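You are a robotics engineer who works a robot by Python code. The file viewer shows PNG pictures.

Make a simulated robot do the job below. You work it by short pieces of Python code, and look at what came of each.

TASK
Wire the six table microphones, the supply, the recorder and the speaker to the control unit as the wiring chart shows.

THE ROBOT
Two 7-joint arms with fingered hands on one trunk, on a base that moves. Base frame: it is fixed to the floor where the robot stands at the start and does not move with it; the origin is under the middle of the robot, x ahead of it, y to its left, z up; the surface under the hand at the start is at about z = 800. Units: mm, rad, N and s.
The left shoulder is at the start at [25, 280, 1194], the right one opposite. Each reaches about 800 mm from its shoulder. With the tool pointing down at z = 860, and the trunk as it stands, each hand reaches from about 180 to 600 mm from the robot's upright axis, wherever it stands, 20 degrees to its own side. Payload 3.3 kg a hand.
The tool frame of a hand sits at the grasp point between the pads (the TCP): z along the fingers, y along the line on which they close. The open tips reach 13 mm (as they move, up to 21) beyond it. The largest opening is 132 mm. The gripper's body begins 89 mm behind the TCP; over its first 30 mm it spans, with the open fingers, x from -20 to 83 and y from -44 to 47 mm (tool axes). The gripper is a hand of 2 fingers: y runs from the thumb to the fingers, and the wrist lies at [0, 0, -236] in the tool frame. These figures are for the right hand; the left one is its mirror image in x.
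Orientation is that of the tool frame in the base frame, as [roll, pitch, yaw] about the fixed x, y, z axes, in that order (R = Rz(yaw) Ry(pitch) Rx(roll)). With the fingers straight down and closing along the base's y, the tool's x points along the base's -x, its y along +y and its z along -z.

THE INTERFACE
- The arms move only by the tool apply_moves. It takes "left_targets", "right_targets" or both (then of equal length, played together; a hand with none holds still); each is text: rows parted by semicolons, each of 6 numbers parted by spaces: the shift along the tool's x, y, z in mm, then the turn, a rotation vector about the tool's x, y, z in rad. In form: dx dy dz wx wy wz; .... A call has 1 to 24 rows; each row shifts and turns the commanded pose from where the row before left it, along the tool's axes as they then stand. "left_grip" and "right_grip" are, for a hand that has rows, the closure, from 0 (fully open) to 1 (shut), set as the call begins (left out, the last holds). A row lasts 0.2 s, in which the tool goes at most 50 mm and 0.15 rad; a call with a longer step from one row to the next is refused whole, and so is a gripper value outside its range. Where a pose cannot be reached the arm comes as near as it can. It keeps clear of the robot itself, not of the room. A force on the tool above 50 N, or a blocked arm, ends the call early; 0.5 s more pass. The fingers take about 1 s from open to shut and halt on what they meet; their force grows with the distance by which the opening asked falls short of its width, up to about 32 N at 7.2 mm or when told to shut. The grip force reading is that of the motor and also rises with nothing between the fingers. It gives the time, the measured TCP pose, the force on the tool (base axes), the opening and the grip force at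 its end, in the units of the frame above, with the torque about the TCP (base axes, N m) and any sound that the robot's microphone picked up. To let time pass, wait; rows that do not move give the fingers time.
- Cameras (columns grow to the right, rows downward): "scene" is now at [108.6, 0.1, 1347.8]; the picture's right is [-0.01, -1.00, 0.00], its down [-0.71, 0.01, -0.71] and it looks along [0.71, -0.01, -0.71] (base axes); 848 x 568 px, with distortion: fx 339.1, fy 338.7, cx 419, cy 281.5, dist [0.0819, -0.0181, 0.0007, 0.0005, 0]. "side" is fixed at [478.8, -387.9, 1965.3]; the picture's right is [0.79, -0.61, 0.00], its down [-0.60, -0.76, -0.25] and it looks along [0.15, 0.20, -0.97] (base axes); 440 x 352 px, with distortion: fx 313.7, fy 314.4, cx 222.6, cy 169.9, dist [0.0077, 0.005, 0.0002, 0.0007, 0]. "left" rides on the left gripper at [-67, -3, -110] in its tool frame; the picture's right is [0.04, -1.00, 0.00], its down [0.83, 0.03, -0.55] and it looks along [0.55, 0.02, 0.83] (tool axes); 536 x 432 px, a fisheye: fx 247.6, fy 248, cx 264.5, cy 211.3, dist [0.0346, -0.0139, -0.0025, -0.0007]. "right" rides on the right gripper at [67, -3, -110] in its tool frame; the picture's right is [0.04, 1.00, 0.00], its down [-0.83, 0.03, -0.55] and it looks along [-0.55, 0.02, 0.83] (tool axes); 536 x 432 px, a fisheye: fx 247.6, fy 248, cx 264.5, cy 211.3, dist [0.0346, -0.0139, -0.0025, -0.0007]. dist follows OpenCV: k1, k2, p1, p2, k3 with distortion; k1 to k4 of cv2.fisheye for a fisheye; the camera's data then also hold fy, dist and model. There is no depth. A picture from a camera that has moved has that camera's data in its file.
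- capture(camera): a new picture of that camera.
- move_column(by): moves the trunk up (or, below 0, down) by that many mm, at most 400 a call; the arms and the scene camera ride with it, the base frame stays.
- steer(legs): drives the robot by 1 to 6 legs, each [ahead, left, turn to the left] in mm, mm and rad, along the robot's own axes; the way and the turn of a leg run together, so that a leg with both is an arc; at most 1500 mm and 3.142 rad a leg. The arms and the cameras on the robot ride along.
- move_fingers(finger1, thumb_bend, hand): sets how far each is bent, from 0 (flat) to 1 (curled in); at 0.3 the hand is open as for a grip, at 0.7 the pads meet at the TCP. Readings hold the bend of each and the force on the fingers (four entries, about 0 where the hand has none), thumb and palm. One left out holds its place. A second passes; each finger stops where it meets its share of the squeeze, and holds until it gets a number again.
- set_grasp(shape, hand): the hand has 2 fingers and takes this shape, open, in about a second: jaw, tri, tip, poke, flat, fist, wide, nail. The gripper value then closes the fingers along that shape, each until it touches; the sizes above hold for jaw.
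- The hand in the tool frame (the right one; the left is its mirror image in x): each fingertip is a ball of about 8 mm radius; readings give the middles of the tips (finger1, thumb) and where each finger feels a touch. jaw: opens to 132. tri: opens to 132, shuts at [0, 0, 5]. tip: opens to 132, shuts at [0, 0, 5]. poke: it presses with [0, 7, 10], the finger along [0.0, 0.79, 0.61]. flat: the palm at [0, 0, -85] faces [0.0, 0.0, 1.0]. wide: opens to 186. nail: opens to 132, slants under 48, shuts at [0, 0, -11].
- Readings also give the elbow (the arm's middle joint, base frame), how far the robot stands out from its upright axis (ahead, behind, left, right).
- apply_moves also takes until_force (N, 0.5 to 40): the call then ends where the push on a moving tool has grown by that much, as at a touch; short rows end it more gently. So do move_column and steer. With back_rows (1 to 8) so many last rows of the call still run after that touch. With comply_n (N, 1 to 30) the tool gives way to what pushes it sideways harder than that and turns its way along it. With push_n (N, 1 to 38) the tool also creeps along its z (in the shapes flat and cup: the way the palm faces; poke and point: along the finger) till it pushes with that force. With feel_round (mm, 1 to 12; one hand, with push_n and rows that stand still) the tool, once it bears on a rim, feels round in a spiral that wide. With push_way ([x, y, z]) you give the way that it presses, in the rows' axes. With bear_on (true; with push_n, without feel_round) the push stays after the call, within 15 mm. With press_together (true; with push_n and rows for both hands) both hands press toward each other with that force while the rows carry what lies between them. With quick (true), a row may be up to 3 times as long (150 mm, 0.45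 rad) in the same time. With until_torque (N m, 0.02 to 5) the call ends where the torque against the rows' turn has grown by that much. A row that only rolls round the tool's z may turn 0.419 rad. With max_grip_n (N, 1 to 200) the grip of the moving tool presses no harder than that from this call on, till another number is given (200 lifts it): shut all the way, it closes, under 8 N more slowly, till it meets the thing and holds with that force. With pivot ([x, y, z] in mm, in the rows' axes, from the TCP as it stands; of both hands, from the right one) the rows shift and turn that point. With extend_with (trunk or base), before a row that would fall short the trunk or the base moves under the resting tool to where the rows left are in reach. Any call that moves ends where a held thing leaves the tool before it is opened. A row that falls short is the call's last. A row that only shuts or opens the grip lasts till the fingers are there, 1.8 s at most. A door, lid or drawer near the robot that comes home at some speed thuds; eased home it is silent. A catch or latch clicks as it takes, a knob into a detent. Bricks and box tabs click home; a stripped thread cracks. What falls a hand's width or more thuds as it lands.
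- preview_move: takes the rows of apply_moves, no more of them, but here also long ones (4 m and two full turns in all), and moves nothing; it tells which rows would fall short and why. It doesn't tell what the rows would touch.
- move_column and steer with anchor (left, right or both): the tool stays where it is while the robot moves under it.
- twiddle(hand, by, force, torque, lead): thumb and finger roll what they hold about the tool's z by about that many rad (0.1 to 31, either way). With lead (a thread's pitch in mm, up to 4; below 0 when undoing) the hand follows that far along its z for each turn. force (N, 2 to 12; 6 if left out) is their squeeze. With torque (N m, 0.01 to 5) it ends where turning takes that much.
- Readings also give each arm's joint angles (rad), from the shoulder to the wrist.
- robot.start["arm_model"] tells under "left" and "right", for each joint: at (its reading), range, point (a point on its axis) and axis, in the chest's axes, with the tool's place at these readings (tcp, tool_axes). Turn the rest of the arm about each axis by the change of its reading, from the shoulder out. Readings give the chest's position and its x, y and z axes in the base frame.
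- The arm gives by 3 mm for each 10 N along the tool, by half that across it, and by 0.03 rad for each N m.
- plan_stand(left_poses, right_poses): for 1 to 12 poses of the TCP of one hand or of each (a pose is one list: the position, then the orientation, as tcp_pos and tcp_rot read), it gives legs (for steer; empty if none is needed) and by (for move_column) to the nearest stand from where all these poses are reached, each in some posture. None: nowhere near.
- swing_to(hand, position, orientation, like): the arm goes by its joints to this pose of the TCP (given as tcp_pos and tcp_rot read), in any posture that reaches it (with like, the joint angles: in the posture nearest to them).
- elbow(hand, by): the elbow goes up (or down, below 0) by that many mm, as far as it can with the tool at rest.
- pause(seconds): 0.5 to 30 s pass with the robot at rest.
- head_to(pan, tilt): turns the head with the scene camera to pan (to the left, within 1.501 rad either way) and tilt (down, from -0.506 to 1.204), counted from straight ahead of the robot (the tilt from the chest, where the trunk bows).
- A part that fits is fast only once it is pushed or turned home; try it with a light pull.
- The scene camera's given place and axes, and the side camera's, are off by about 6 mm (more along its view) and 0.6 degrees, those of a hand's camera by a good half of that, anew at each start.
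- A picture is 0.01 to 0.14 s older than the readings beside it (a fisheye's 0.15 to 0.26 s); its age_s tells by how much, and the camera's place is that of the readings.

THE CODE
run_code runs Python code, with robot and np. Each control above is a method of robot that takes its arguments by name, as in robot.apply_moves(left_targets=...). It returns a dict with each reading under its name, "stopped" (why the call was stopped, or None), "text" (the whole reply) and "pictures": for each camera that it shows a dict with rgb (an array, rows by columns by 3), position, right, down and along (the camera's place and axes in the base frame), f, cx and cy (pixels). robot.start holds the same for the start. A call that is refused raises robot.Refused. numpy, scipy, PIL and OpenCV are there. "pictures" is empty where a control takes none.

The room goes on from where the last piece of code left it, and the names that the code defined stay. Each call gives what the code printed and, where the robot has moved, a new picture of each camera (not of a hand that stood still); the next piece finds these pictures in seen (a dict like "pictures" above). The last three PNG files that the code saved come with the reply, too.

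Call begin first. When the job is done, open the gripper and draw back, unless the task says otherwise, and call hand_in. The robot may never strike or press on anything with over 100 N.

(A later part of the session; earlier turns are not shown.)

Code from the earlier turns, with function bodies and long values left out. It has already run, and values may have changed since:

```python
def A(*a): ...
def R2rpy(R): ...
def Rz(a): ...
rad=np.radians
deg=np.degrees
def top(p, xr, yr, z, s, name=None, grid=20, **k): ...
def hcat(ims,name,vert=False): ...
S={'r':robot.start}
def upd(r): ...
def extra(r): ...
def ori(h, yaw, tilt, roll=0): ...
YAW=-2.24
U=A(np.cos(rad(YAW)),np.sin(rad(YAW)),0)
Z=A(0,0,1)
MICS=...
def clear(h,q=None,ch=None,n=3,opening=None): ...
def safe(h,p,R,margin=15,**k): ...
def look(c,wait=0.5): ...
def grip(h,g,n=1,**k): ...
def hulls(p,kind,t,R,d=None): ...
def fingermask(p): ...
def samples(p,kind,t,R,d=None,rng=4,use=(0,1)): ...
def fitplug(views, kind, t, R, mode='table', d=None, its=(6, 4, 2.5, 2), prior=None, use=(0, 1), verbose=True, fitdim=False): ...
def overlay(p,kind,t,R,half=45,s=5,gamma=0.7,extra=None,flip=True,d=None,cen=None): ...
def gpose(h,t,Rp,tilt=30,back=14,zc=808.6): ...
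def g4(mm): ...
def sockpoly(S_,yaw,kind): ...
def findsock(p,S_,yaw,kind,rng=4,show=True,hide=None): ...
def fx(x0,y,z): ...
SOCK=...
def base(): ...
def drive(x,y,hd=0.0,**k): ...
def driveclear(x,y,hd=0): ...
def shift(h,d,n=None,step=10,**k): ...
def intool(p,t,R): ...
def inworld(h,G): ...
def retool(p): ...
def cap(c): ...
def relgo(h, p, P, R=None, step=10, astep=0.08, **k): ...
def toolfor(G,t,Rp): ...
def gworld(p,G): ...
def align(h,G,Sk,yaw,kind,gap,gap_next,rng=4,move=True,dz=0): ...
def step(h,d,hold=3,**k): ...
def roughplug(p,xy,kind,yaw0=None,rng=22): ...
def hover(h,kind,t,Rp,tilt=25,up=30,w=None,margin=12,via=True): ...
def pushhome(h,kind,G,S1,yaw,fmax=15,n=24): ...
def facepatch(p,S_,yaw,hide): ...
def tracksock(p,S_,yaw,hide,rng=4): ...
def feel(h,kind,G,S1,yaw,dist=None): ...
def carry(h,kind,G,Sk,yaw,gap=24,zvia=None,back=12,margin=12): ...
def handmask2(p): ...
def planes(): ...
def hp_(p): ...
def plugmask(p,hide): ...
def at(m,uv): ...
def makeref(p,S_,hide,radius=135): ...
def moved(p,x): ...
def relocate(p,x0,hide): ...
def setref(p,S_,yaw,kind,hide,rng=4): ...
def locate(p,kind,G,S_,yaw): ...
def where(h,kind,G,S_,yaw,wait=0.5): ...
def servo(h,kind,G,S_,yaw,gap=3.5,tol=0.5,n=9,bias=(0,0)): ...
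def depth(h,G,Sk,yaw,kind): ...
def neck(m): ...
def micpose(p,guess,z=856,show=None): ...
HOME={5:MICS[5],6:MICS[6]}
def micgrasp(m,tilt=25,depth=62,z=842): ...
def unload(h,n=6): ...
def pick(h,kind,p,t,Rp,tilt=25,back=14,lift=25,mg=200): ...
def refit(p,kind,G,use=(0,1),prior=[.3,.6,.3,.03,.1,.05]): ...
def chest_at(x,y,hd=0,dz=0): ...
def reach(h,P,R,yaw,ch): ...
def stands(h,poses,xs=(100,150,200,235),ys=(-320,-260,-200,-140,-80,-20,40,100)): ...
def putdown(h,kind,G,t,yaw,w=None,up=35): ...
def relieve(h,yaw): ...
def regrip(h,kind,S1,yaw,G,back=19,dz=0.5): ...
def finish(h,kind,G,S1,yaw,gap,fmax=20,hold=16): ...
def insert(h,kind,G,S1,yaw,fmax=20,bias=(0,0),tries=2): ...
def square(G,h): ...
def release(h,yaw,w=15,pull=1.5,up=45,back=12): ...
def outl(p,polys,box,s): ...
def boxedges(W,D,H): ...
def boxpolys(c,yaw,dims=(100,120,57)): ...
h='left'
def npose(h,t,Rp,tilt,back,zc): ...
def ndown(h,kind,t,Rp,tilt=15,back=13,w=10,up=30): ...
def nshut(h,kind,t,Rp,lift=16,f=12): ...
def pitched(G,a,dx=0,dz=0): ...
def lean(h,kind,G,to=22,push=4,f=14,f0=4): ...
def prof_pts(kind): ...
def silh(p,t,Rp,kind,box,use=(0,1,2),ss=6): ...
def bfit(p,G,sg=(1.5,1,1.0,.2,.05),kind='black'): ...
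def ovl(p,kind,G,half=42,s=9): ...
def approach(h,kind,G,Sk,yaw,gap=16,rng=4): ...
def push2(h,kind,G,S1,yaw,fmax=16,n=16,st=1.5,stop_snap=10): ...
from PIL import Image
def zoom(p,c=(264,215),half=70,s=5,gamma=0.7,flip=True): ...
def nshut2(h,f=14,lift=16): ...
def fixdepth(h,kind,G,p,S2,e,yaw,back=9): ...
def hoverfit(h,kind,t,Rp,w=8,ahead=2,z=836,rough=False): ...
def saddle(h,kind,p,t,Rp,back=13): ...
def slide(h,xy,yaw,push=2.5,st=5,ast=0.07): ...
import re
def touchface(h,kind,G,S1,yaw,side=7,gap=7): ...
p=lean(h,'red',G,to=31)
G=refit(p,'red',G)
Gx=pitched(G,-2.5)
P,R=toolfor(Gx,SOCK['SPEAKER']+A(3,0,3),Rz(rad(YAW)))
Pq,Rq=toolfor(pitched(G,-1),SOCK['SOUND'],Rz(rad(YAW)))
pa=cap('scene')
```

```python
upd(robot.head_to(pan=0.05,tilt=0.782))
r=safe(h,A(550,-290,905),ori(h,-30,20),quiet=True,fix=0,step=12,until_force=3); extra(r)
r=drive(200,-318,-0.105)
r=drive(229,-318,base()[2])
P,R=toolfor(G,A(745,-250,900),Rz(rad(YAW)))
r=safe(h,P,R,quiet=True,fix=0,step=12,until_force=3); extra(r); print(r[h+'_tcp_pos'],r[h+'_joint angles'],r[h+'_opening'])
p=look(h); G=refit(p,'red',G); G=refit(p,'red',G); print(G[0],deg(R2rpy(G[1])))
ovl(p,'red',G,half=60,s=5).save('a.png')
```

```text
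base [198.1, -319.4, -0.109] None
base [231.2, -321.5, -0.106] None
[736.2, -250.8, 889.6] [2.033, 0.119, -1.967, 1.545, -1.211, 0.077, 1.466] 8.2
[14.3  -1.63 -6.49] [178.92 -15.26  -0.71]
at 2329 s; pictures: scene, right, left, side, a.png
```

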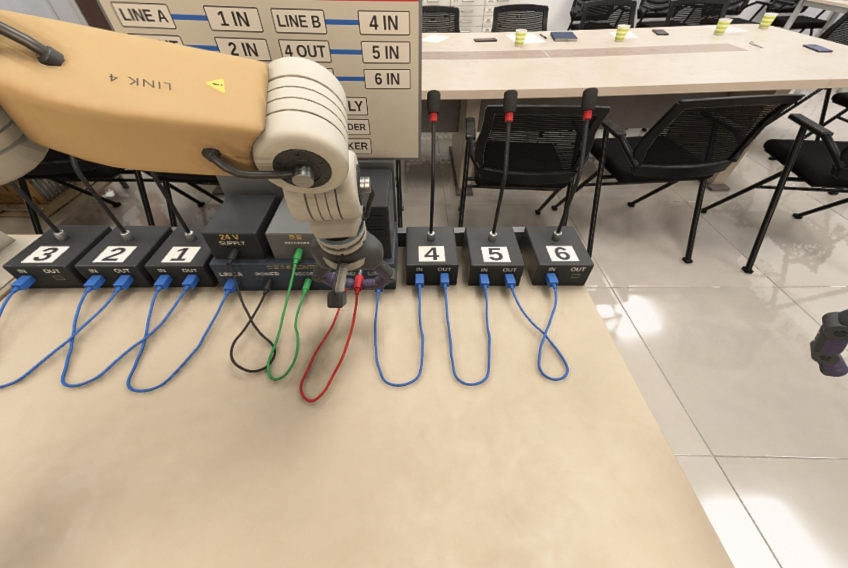

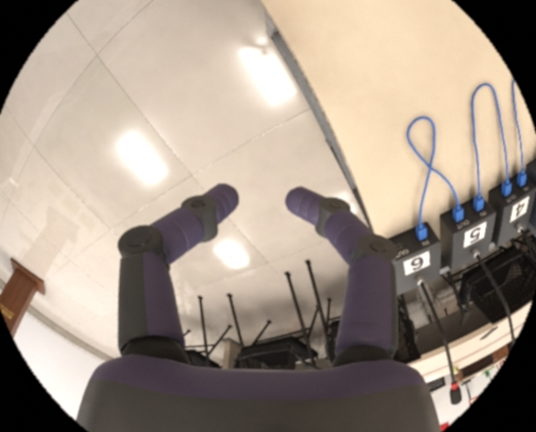

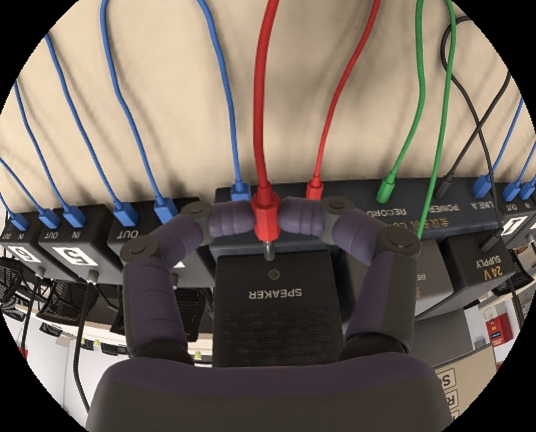

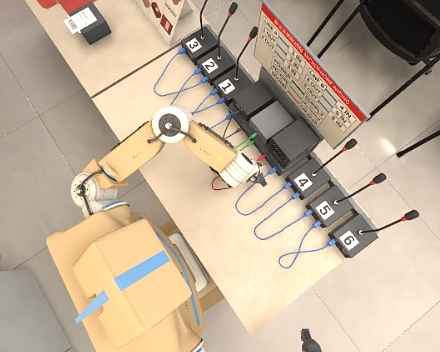

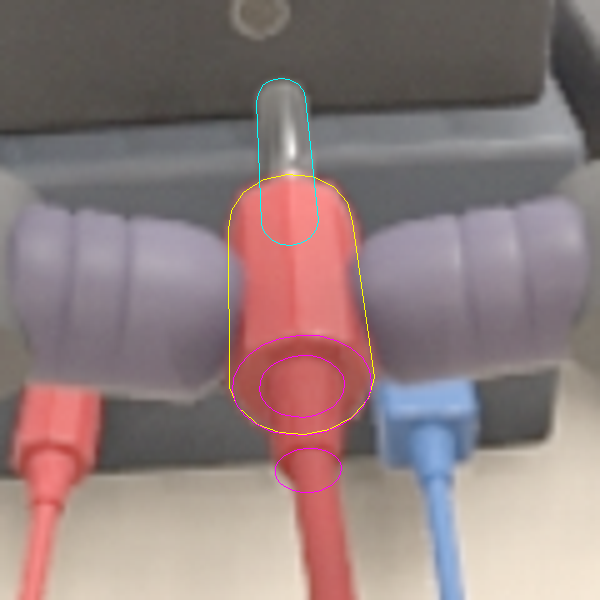

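```python
p,S1,im=approach(h,'red',G,SOCK['SPEAKER']+A(0,1,3),YAW,gap=20,rng=5); print(S1)
G=refit(p,'red',G); print(G[0],deg(R2rpy(G[1])))
p,S2,e,st=touchface(h,'red',G,S1,YAW,side=-8,gap=8); i0=ovl(p,'red',G,half=55,s=5)
if st and abs(e[0])<5:
    S1,im0=fixdepth(h,'red',G,p,S2,e,YAW)
    p=look(h); G=refit(p,'red',G); print(G[0],deg(R2rpy(G[1])),deg(R2rpy(gworld(p,G)[1])))
    p,S2,e,im1=servo(h,'red',G,S1,YAW,gap=3,tol=.55); print(e)
    hcat([im,i0,im0,im1],None).save('a.png')
else: i0.save('a.png')
```

```text
socket off dy -1.6 dz -1.3 score 45.0 n 20
 q [2.0, 0.049, -2.023, 1.279, -1.208, 0.213, 1.29] [(53, 'f2', 'speaker'), (169, 'f1', 'neck4')]
[ 823.49 -250.6   892.7 ]
[14.19 -1.62 -6.67] [178.89 -15.25  -0.67]
 servo (21.1 5.2 -2.4 c0.99) (8.1 2.1 -1.3 c0.94) (8.7 1.2 0.0 c0.96)
 touch e [ 3.3  -7.73 -0.13] True [-2.6, 0.3, -0.2] 0.9515822791143846
 socket [ 823.49 -250.6   892.7 ] -> [ 819.68 -250.23  894.86]
 socket off dy 1.0 dz 1.7 score 44.5 n 20
[14.04 -1.63 -6.79] [178.81 -15.33  -0.78] [ 0.28 -0.19 -2.02]
 servo (7.3 -8.3 4.5 c1.00) (3.5 -1.2 1.4 c0.95) (3.6 0.2 -0.1 c0.95)
[ 3.6   0.18 -0.08]
at 2342 s; pictures: scene, left, side, a.png
```

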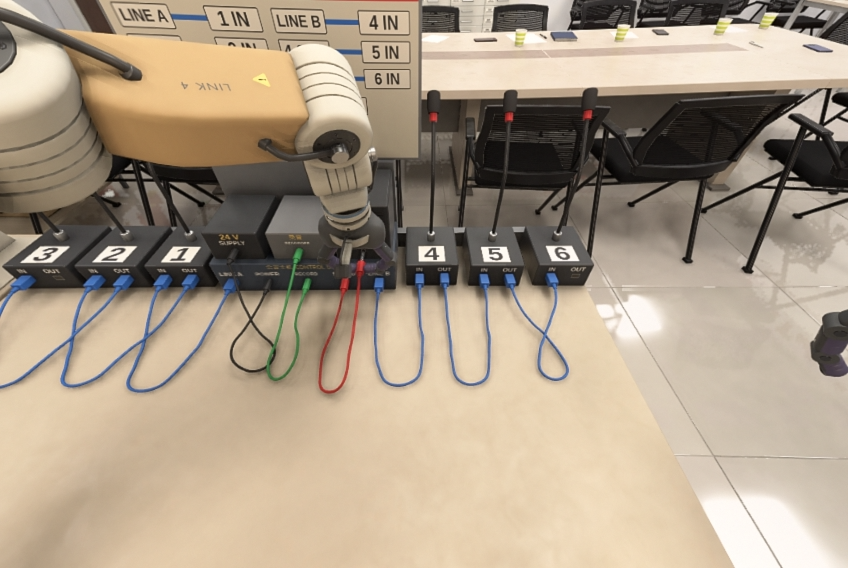

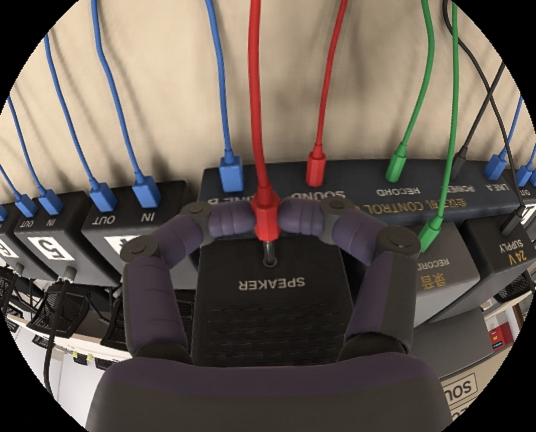

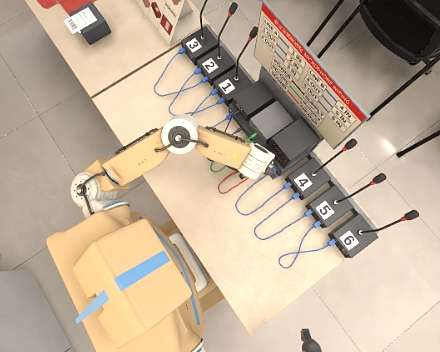

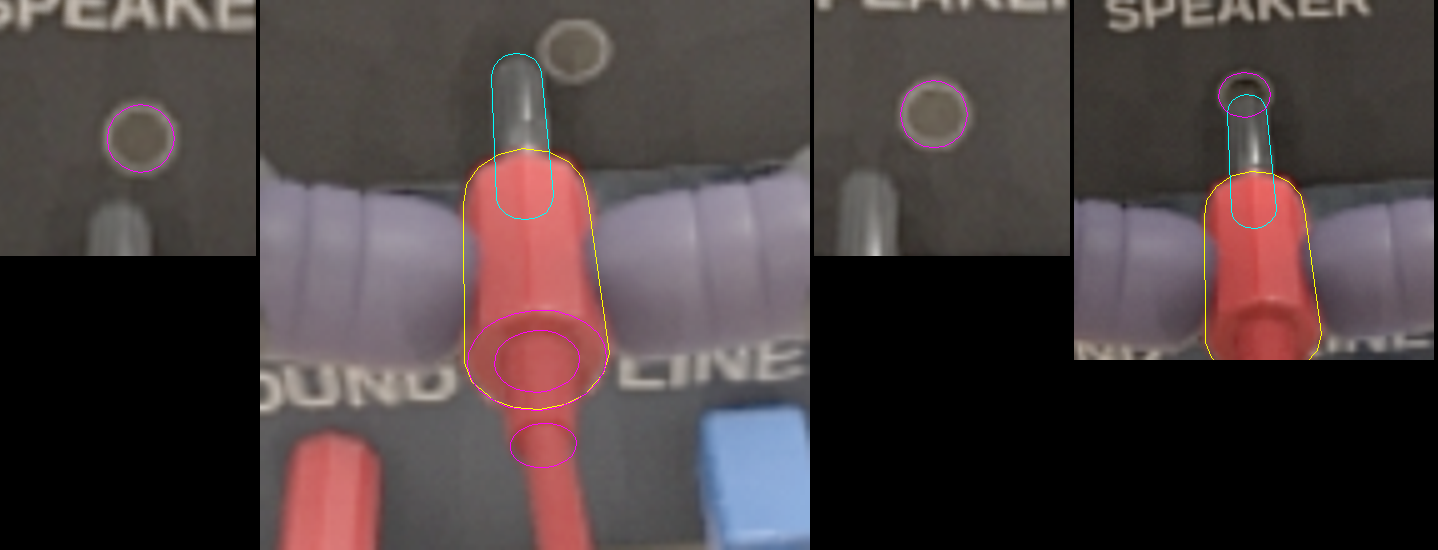

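```python
e,im=feel(h,'red',G,S1,YAW,dist=14); print(e); p=look(h)
hcat([im,ovl(p,'red',G,half=55,s=6)],None).save('a.png'); print(S['r'][h+'_joint angles'])
```

```text
feel: tip->socket [-11.13  -0.26   1.5 ] c0.91 [-0.5, -0.6, -0.1] False
[-11.13  -0.26   1.5 ]
[1.969, -0.023, -2.073, 1.065, -1.192, 0.286, 1.169]
at 2346 s; pictures: scene, left, side, a.png
```

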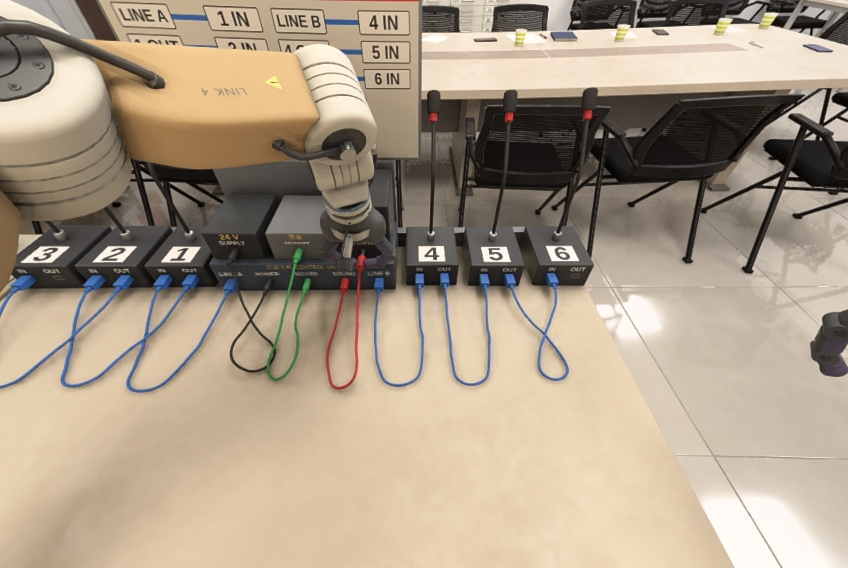

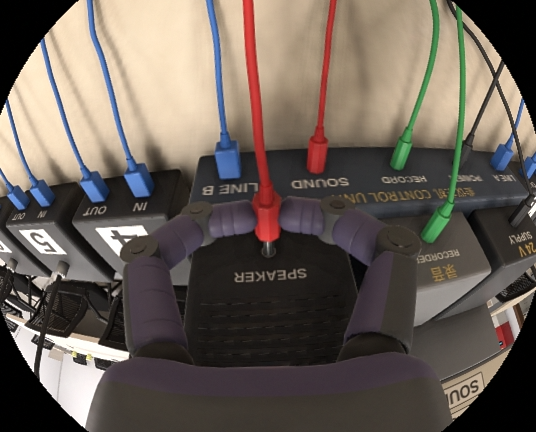

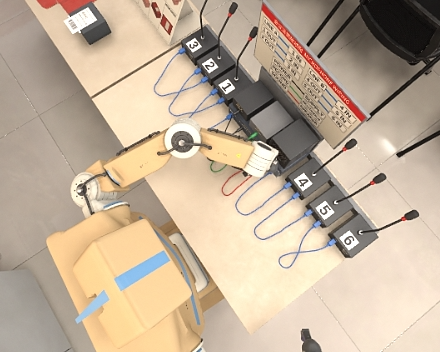

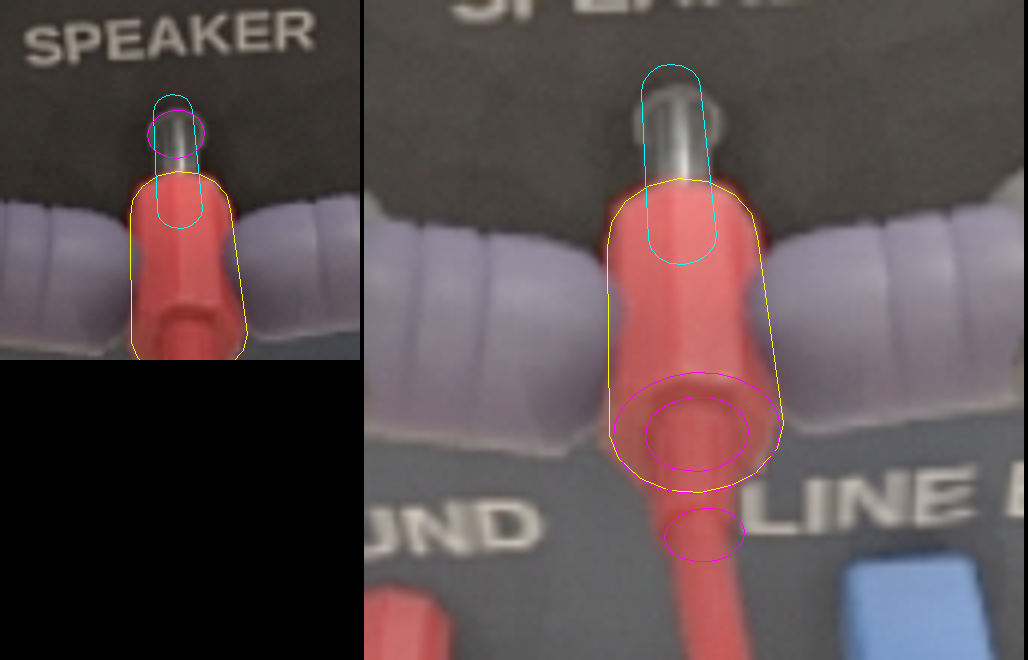

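```python
r=step(h,Rz(rad(YAW))@A(1.5,-0.3,0.8))
snap,p=push2(h,'red',G,S1,YAW,fmax=18,n=22,stop_snap=12); print(snap)
ovl(p,'red',G,half=55,s=6).save('a.png')
```

```text
push 14.4(-0.0,-0.0):-4,-1,-1 | 13.8(-0.2,-0.2):-8,-0,-1 | 12.0(0.1,-0.4):-5,-0,-1 | 10.0(0.4,0.1):-3,1,-1 | 8.8(0.1,-0.0):-5,-0,-1 | 8.5(0.5,-0.0):-7,0,-3 | 7.4(0.7,0.3):-6,-1,-2 | 6.3(0.2,0.4):-8,-0,-1 | 5.2(0.2,0.5):-7,-0,-0 | 2.4(0.6,0.5):-8,0,-1 | 1.1(0.8,0.9):-7,0,-0 | -0.2(0.5,1.1):-7,0,0 | -1.3(0.8,1.2):-8,1,0 | -3.6(0.7,1.6):-7,1,-0 heard: snap | -4.7(0.8,1.6):-8,1,1 7.5 14.4 [[-0.4, 6.1, -11.2], [-0.1, -7.4, -10.7]]
True
at 2361 s; pictures: scene, left, side, a.png
```

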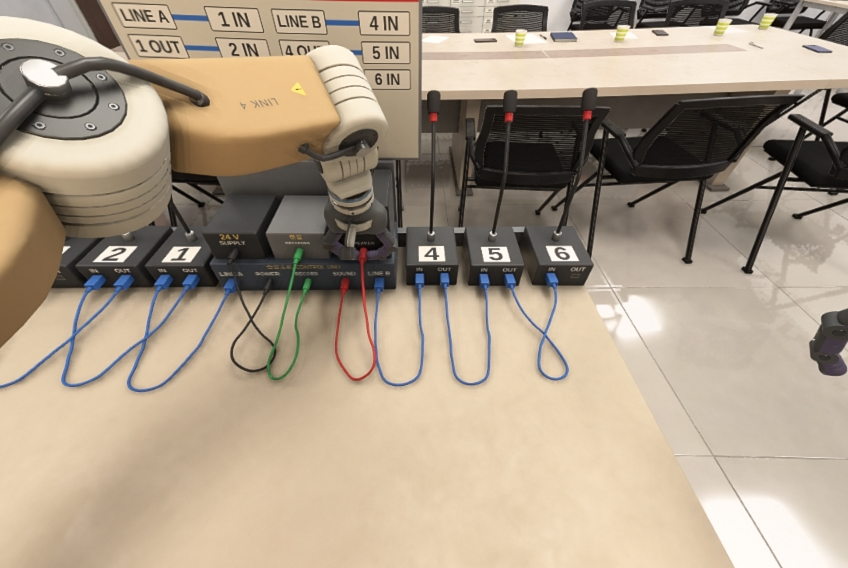

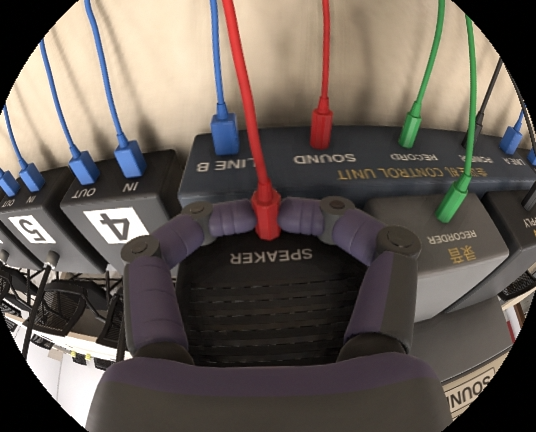

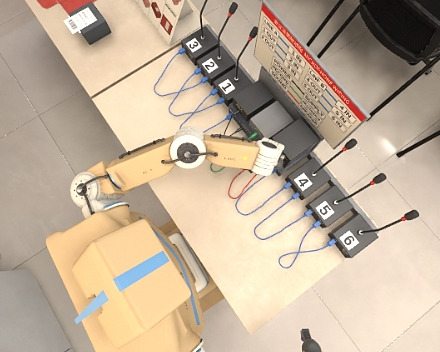

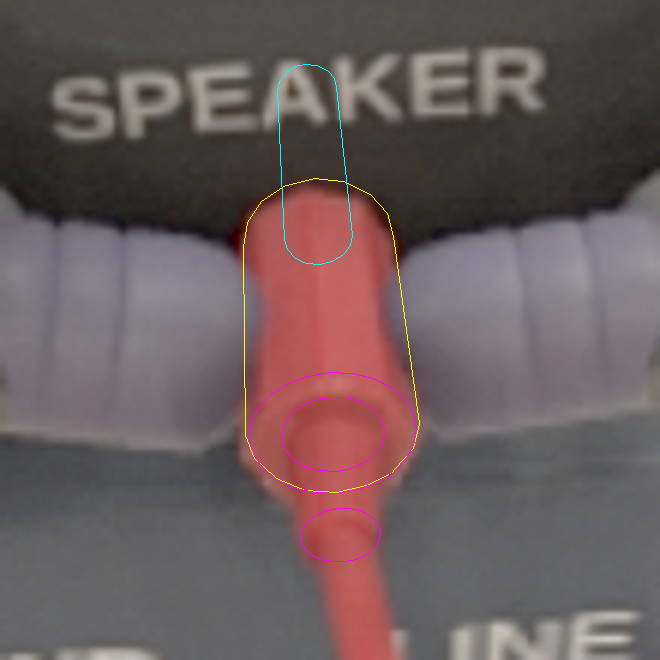

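```python
for i in range(3):
    r=step(h,U*1.3); p,S2,e,sc=where(h,'red',G,S1,YAW,0); F=r[h+'_contact_force']; print(e,F,r[h+'_tcp_pos']); extra(r)
    if F[0]<-11.5: break
r=release(h,YAW,w=10,up=30,back=30,pull=0.5)
p=look(h); zoom(p,c=(264,190),half=80,s=4).save('a.png')
```

```text
[-33.35   0.81   1.45] [-9.5, 3.0, -0.6] [812.4, -251.7, 884.7]
[-33.64   0.78   1.56] [-11.3, 1.5, 0.5] [812.5, -251.6, 884.6]
[-34.88   0.68   1.58] [-14.5, 1.8, 0.4] [813.7, -252.4, 884.2]
 pull [-14.56 -10.07  -3.51   2.31]
at 2371 s; pictures: scene, left, side, a.png
```

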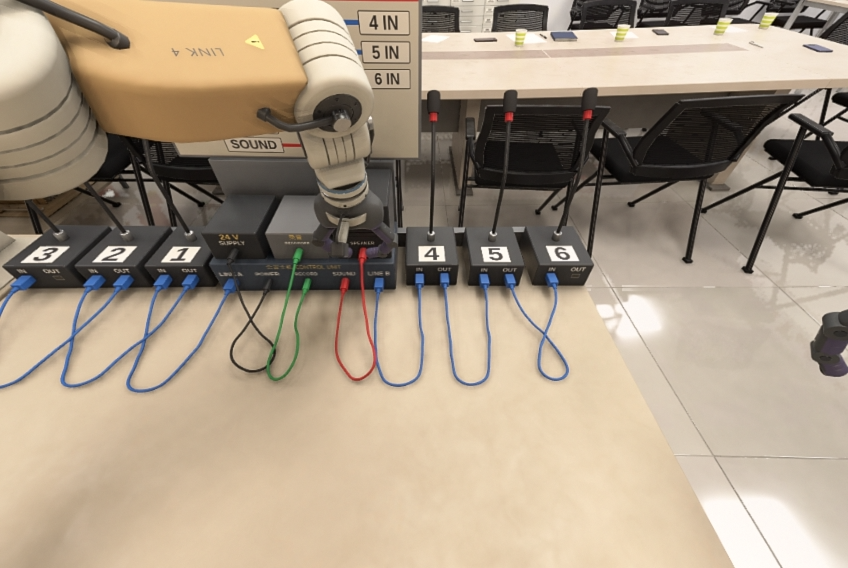

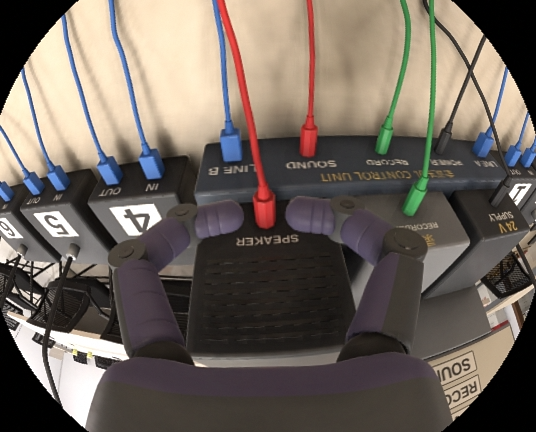

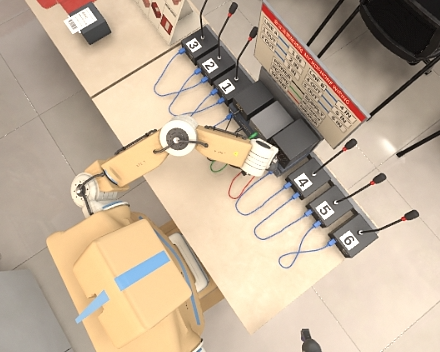

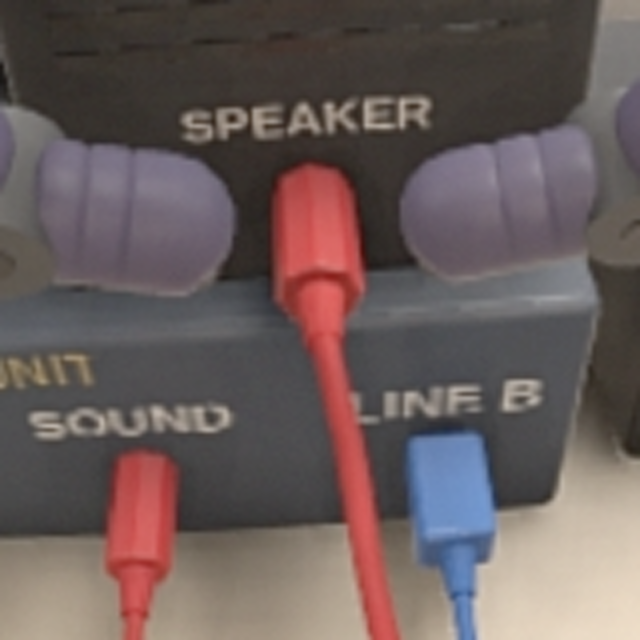

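```python
r=safe(h,A(700,-220,960),ori(h,0,12),quiet=True,fix=0); extra(r)
b=base(); r=safe(h,A(b[0]+340,b[1]+320,980),ori(h,0,10),quiet=True,fix=0); extra(r)
r=drive(195,-316,0.0); r=drive(230,-318,base()[2])
upd(robot.head_to(pan=-0.25,tilt=0.85))
print(MICS,HOME)
```

```text
base [196.2, -308.0, -0.003] None
base [232.2, -318.9, -0.001] None
# lib5.py
# lib5.py
# lib8.py
{1: (835.9, 94.4, -2.24), 2: (840.4, 208.5, -2.24), 3: (844.9, 322.5, -2.24), 4: (818.6, -375.7, -2.24), 6: (808.7, -628.5, -2.24), 5: (811.3, -499.7, -2.8)} {5: (662.5, -514, -2), 6: (477.5, -420, -10.8)}
at 2379 s; pictures: scene, right, left, side
```

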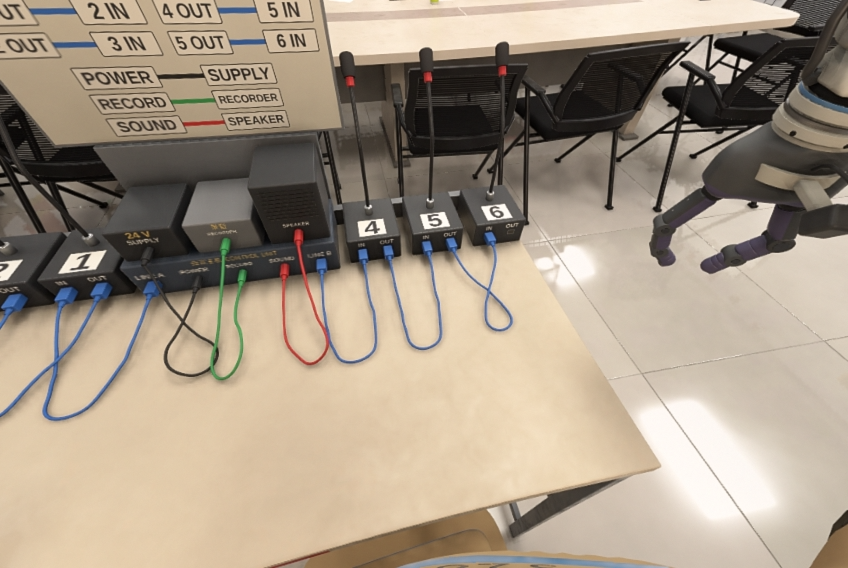

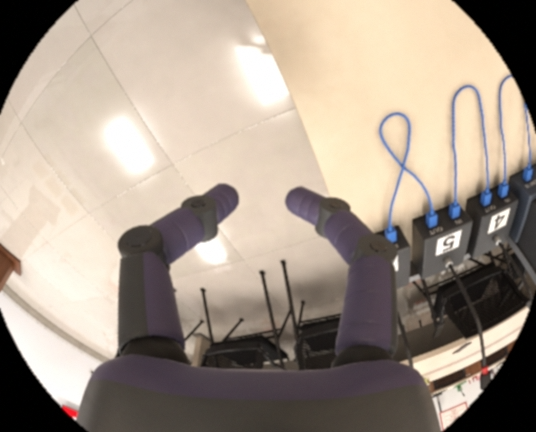

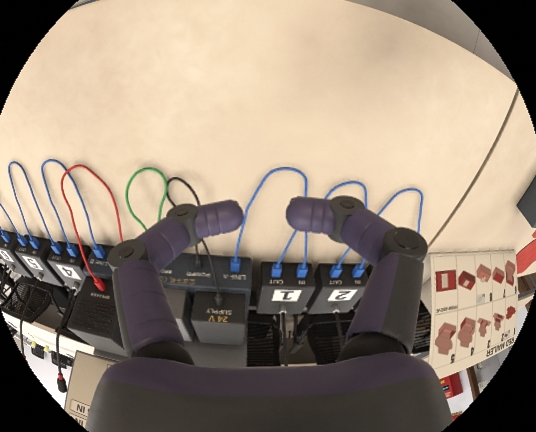

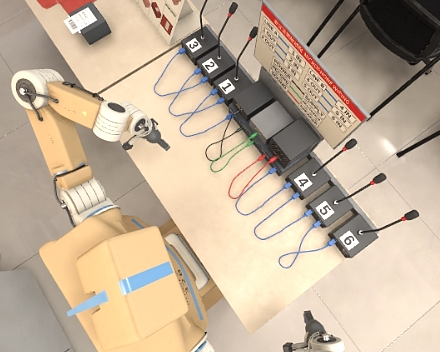

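```python
ps=robot.start['pictures']
a=Image.fromarray(ps['side']['rgb']).resize((880,704),Image.LANCZOS); b_=Image.fromarray(seen['side']['rgb']).resize((880,704),Image.LANCZOS)
hcat([a.crop((250,0,880,704)),b_.crop((250,0,880,704))],None).save('a.png')
Image.fromarray(ps['scene']['rgb']).save('b.png')
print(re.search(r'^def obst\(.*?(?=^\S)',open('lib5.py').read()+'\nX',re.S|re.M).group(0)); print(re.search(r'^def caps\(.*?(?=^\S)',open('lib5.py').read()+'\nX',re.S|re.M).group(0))
```

```text
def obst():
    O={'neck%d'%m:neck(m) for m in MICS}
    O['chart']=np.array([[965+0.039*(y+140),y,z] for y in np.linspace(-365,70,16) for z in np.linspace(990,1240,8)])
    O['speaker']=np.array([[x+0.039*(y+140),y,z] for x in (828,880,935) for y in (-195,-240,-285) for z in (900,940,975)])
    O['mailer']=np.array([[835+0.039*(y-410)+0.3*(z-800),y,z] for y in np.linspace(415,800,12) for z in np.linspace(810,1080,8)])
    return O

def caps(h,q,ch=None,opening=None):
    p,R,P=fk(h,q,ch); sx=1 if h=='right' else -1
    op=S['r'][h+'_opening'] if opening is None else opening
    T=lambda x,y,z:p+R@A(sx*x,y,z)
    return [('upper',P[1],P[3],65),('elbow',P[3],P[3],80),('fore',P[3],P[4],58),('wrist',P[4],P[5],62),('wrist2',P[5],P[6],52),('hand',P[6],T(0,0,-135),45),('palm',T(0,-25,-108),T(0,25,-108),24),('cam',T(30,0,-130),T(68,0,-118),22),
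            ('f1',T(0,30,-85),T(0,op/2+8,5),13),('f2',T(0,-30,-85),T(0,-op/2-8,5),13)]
at 2379 s; pictures: a.png, b.png
```

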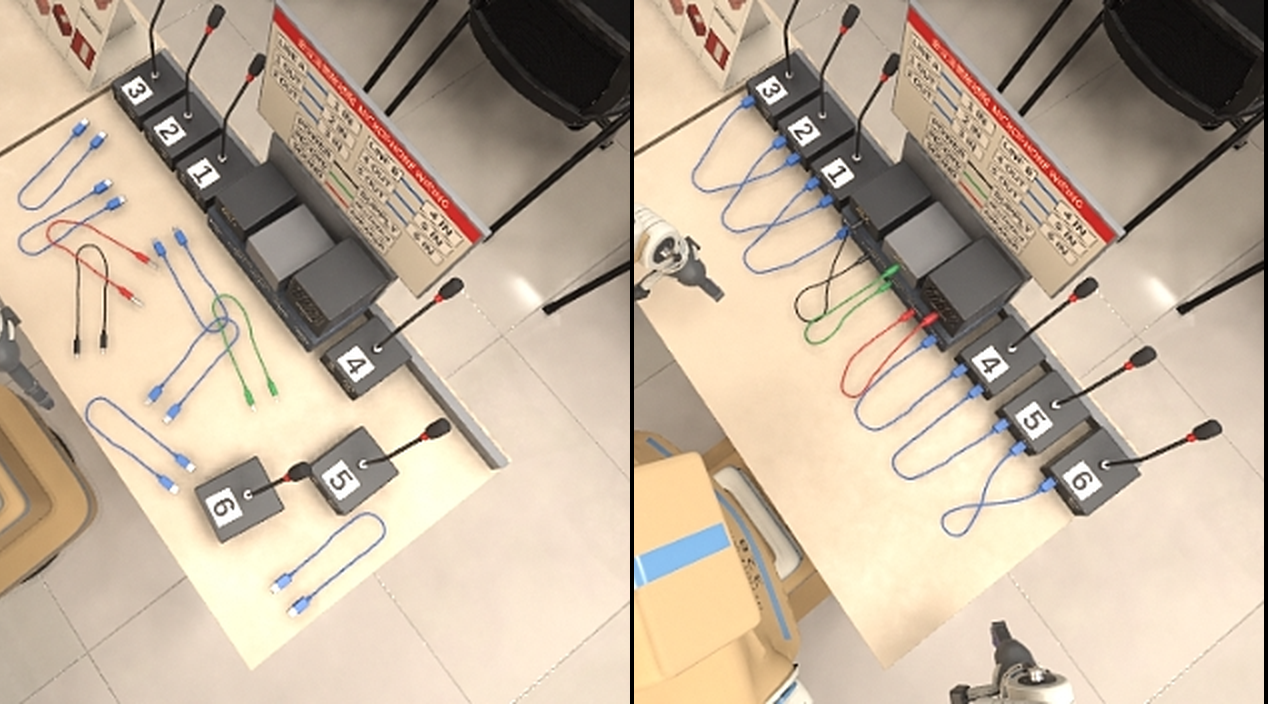

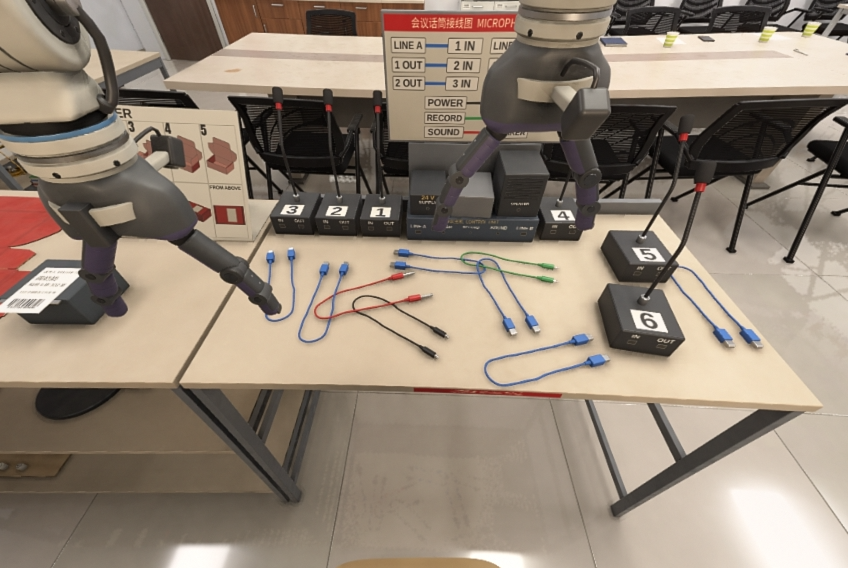

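```python
h='right'
P,R=micgrasp(MICS[5],25,60,840)
r=safe(h,A(680,-520,960),R,quiet=True,fix=0,grip=g4(108)); extra(r)
r=safe(h,P+A(-45,0,62),R,quiet=True,fix=0,until_force=5); extra(r)
p=look(h); print(r[h+'_opening'],r[h+'_joint angles'],clear(h))
m5=micpose(p,MICS[5])
top(p,(760,960),(-640,-360),856,3.5,None,20).save('a.png')
```

```text
106.1 [2.07, 0.127, -2.238, 1.215, -0.955, 0.215, 1.203] [(75, 'f1', 'neck5'), (82, 'f2', 'neck6'), (83, 'f1', 'neck4')]
 mic front (812.8 -498.1) yaw -2.8 label 46.5 x 51.5
at 2389 s; pictures: scene, right, side, a.png
```

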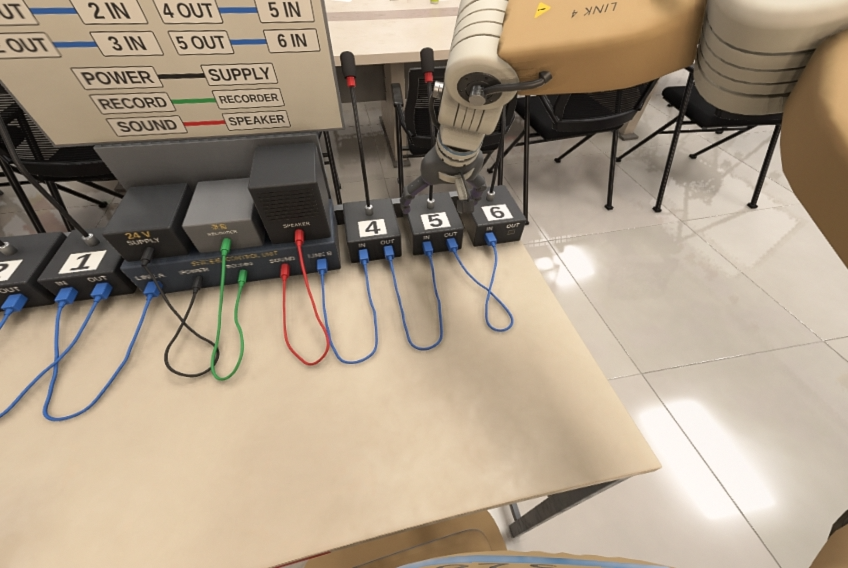

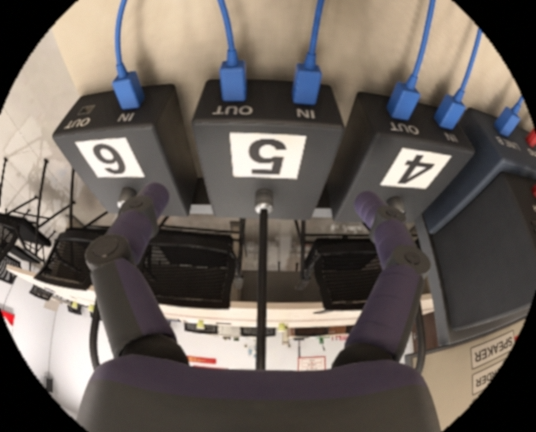

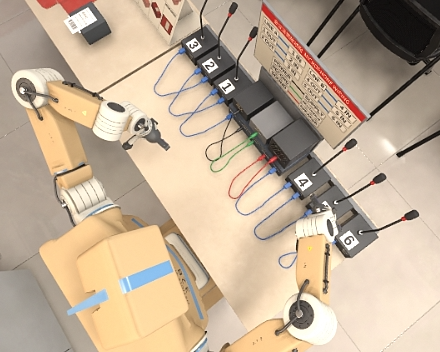

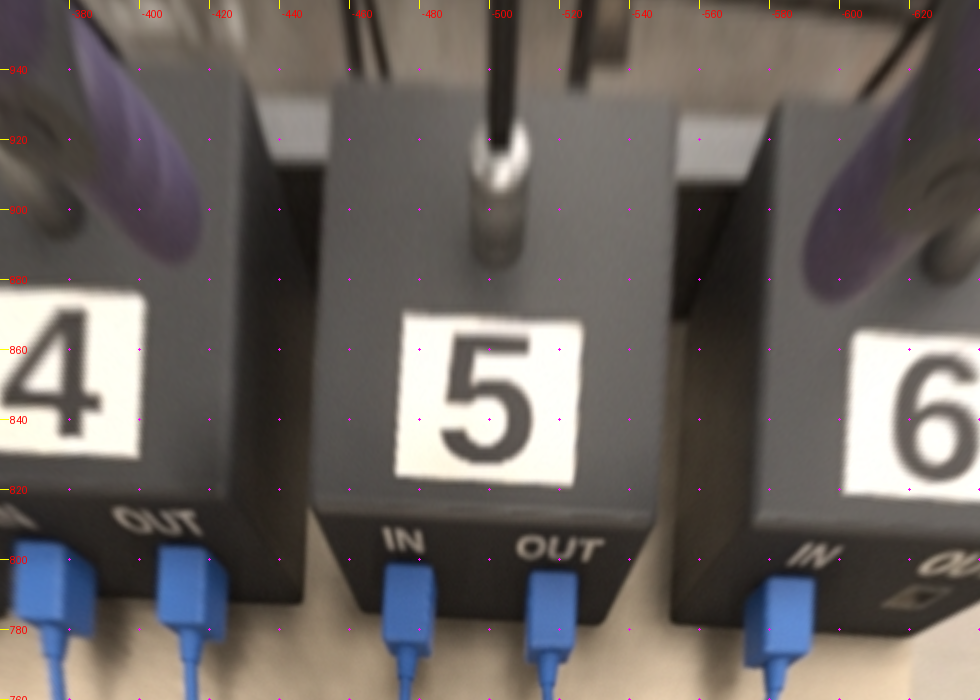

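```python
MICS[5]=m5; P,R=micgrasp(m5,25,60,839)
r=relgo(h,p,P-R[:,2]*36,R,step=8,until_force=4); extra(r); p=look(h); m5=micpose(p,m5)
P,R=micgrasp(m5,25,60,839); print(p['tcp'],P)
r=relgo(h,p,P,R,step=4,until_force=3); extra(r); p=look(h)
print(r[h+'_tcp_pos'],bool(r['stopped']),r[h+'_contact_force'],r.get(h+'_touch'),r[h+'_joint angles'],clear(h))
```

```text
mic front (814.1 -498.2) yaw -2.8 label 47.0 x 51.8
[ 857.7  -499.83  874.75] [ 871.94 -501.04  843.53]
  >> stopped in row 9 (right hand): the force on the tool changed by as much as was asked; the commanded pose now lies on the row's line, as far along as the tool got
[869.8, -503.6, 845.8] True [-0.3, -2.2, -0.2] [[0.7, 73.0, -14.4], None] [1.787, -0.009, -2.182, 0.71, -0.967, 0.23, 0.925] [(41, 'hand', 'neck5'), (57, 'f1', 'neck4'), (57, 'f2', 'neck6')]
at 2395 s; pictures: scene, right, side
```

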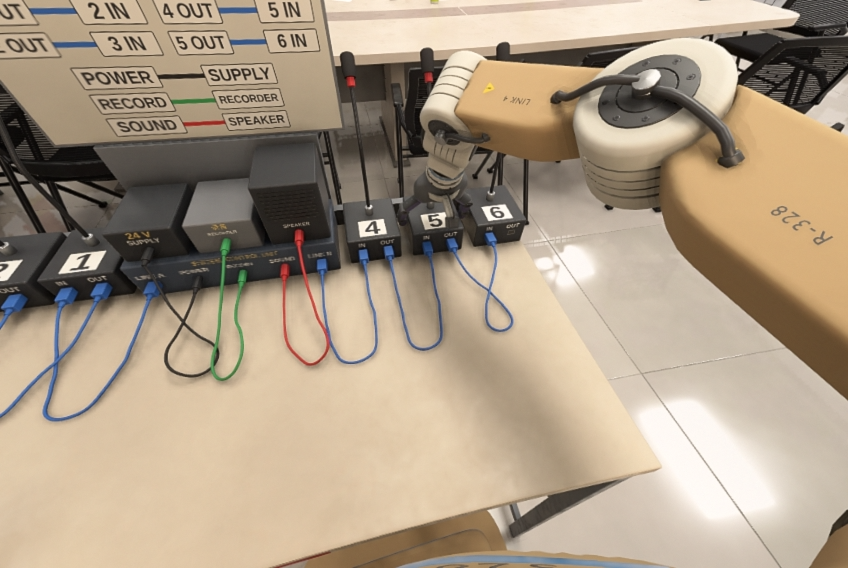

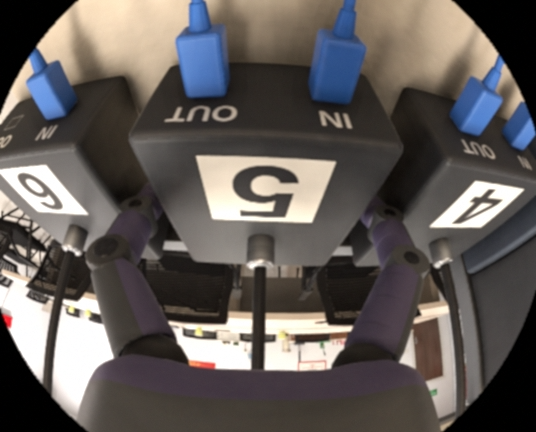

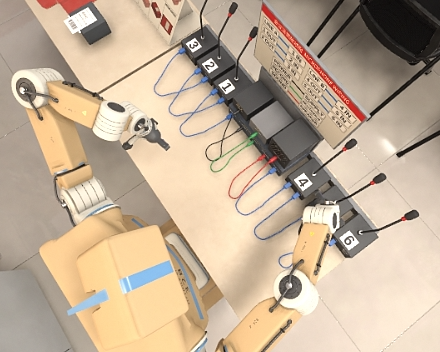

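```python
r=grip(h,1.0,n=5,max_grip_n=200); print(r[h+'_opening'],r[h+'_gripper_force'],r[h+'_contact_force'],r.get(h+'_touch'),r[h+'_fingertips'])
p=look(h); m5=micpose(p,m5); Gm=intool(p,A(m5[0],m5[1],800),Rz(rad(m5[2])))
for i in range(5):
    r=step(h,Z*1.3); r=upd(robot.pause(seconds=0.5)); print(r[h+'_tcp_pos'],r[h+'_contact_force'],r.get(h+'_contact_torque'))
    if r[h+'_contact_force'][2]<-8.5: break
print([k for k in r if 'torque' in k])
```

```text
93.2 32.3 [4.3, -0.6, 0.6] [[0.4, 50.6, 5.5], [0.1, -50.7, 3.1]] [[0.8, 55.2, 5.0], [-0.3, -56.1, 5.1]]
 mic front (814.2 -500.1) yaw -2.8 label 48.0 x 52.5
[869.9, -503.6, 846.2] [4.1, 0.3, -1.5] None
[869.5, -503.7, 846.3] [3.5, 0.5, -4.0] None
[869.3, -503.4, 848.4] [0.1, 0.1, -8.1] None
[869.1, -501.4, 847.6] [-0.4, -0.8, -10.5] None
[]
at 2403 s; pictures: scene, right, side
```

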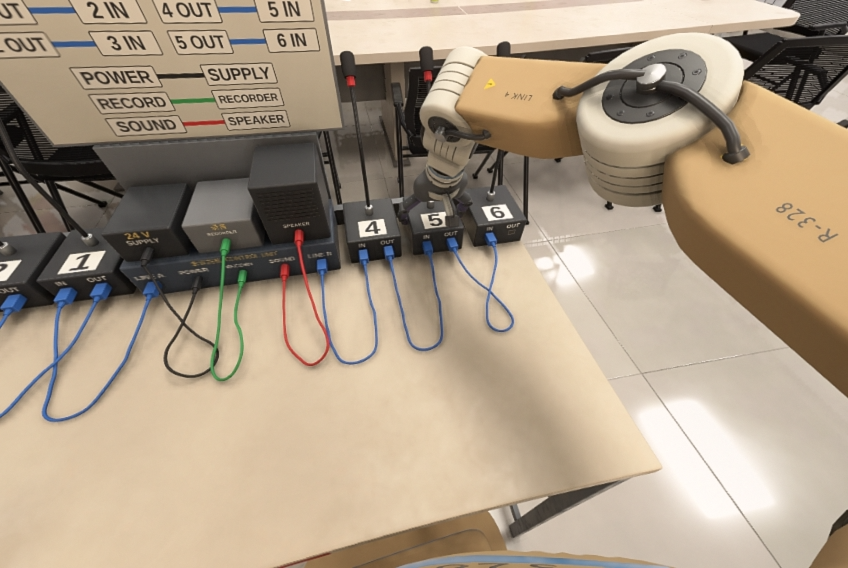

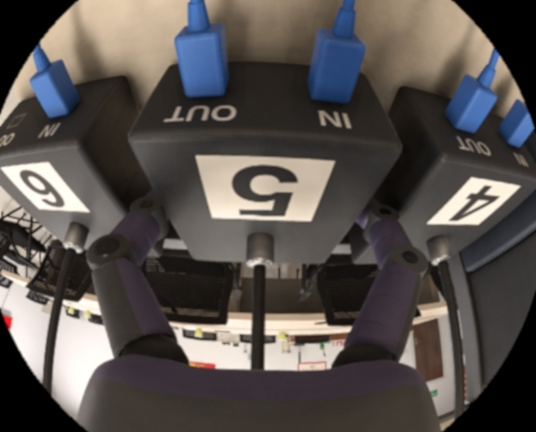

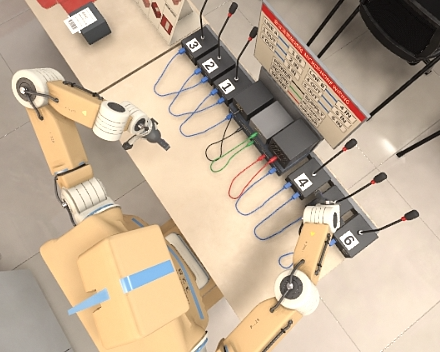

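```python
r=shift(h,-U*70+Z*1.0,step=4,until_force=9); extra(r)
p=look(h); print(r[h+'_tcp_pos'],S['r'][h+'_contact_force'],r[h+'_opening'],gworld(p,Gm)[0])
```

```text
[797.6, -498.4, 854.9] [0.7, 0.8, -10.9] 92.8 [ 741.3  -496.    809.62]
at 2408 s; pictures: scene, right, side
```

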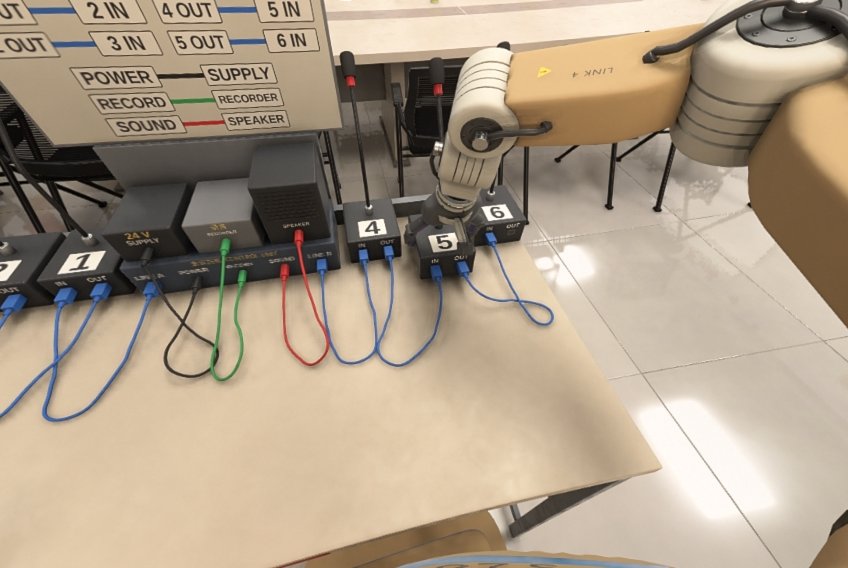

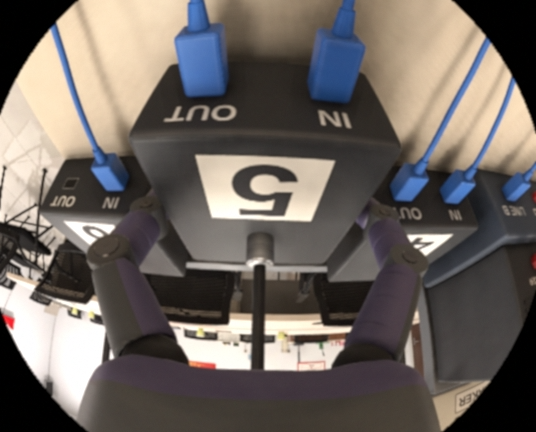

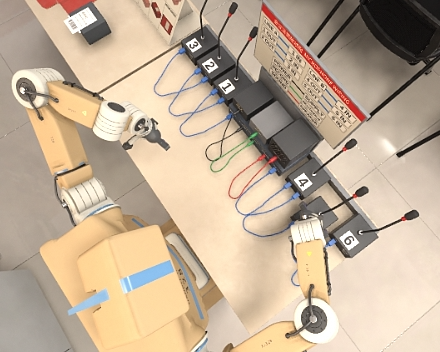

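```python
P,R=toolfor(Gm,A(678,-508,805),Rz(rad(-2.2))); r=relgo(h,p,P,R,step=4,until_force=6); extra(r)
p=look(h); print(gworld(p,Gm)[0],S['r'][h+'_contact_force'])
pa=cap('scene'); Image.fromarray(pa['rgb'][180:420,330:640]).resize((930,720),Image.LANCZOS).save('a.png')
```

```text
[ 678.5  -506.81  803.17] [-0.2, 0.5, -11.4]
at 2413 s; pictures: scene, right, side, a.png
```

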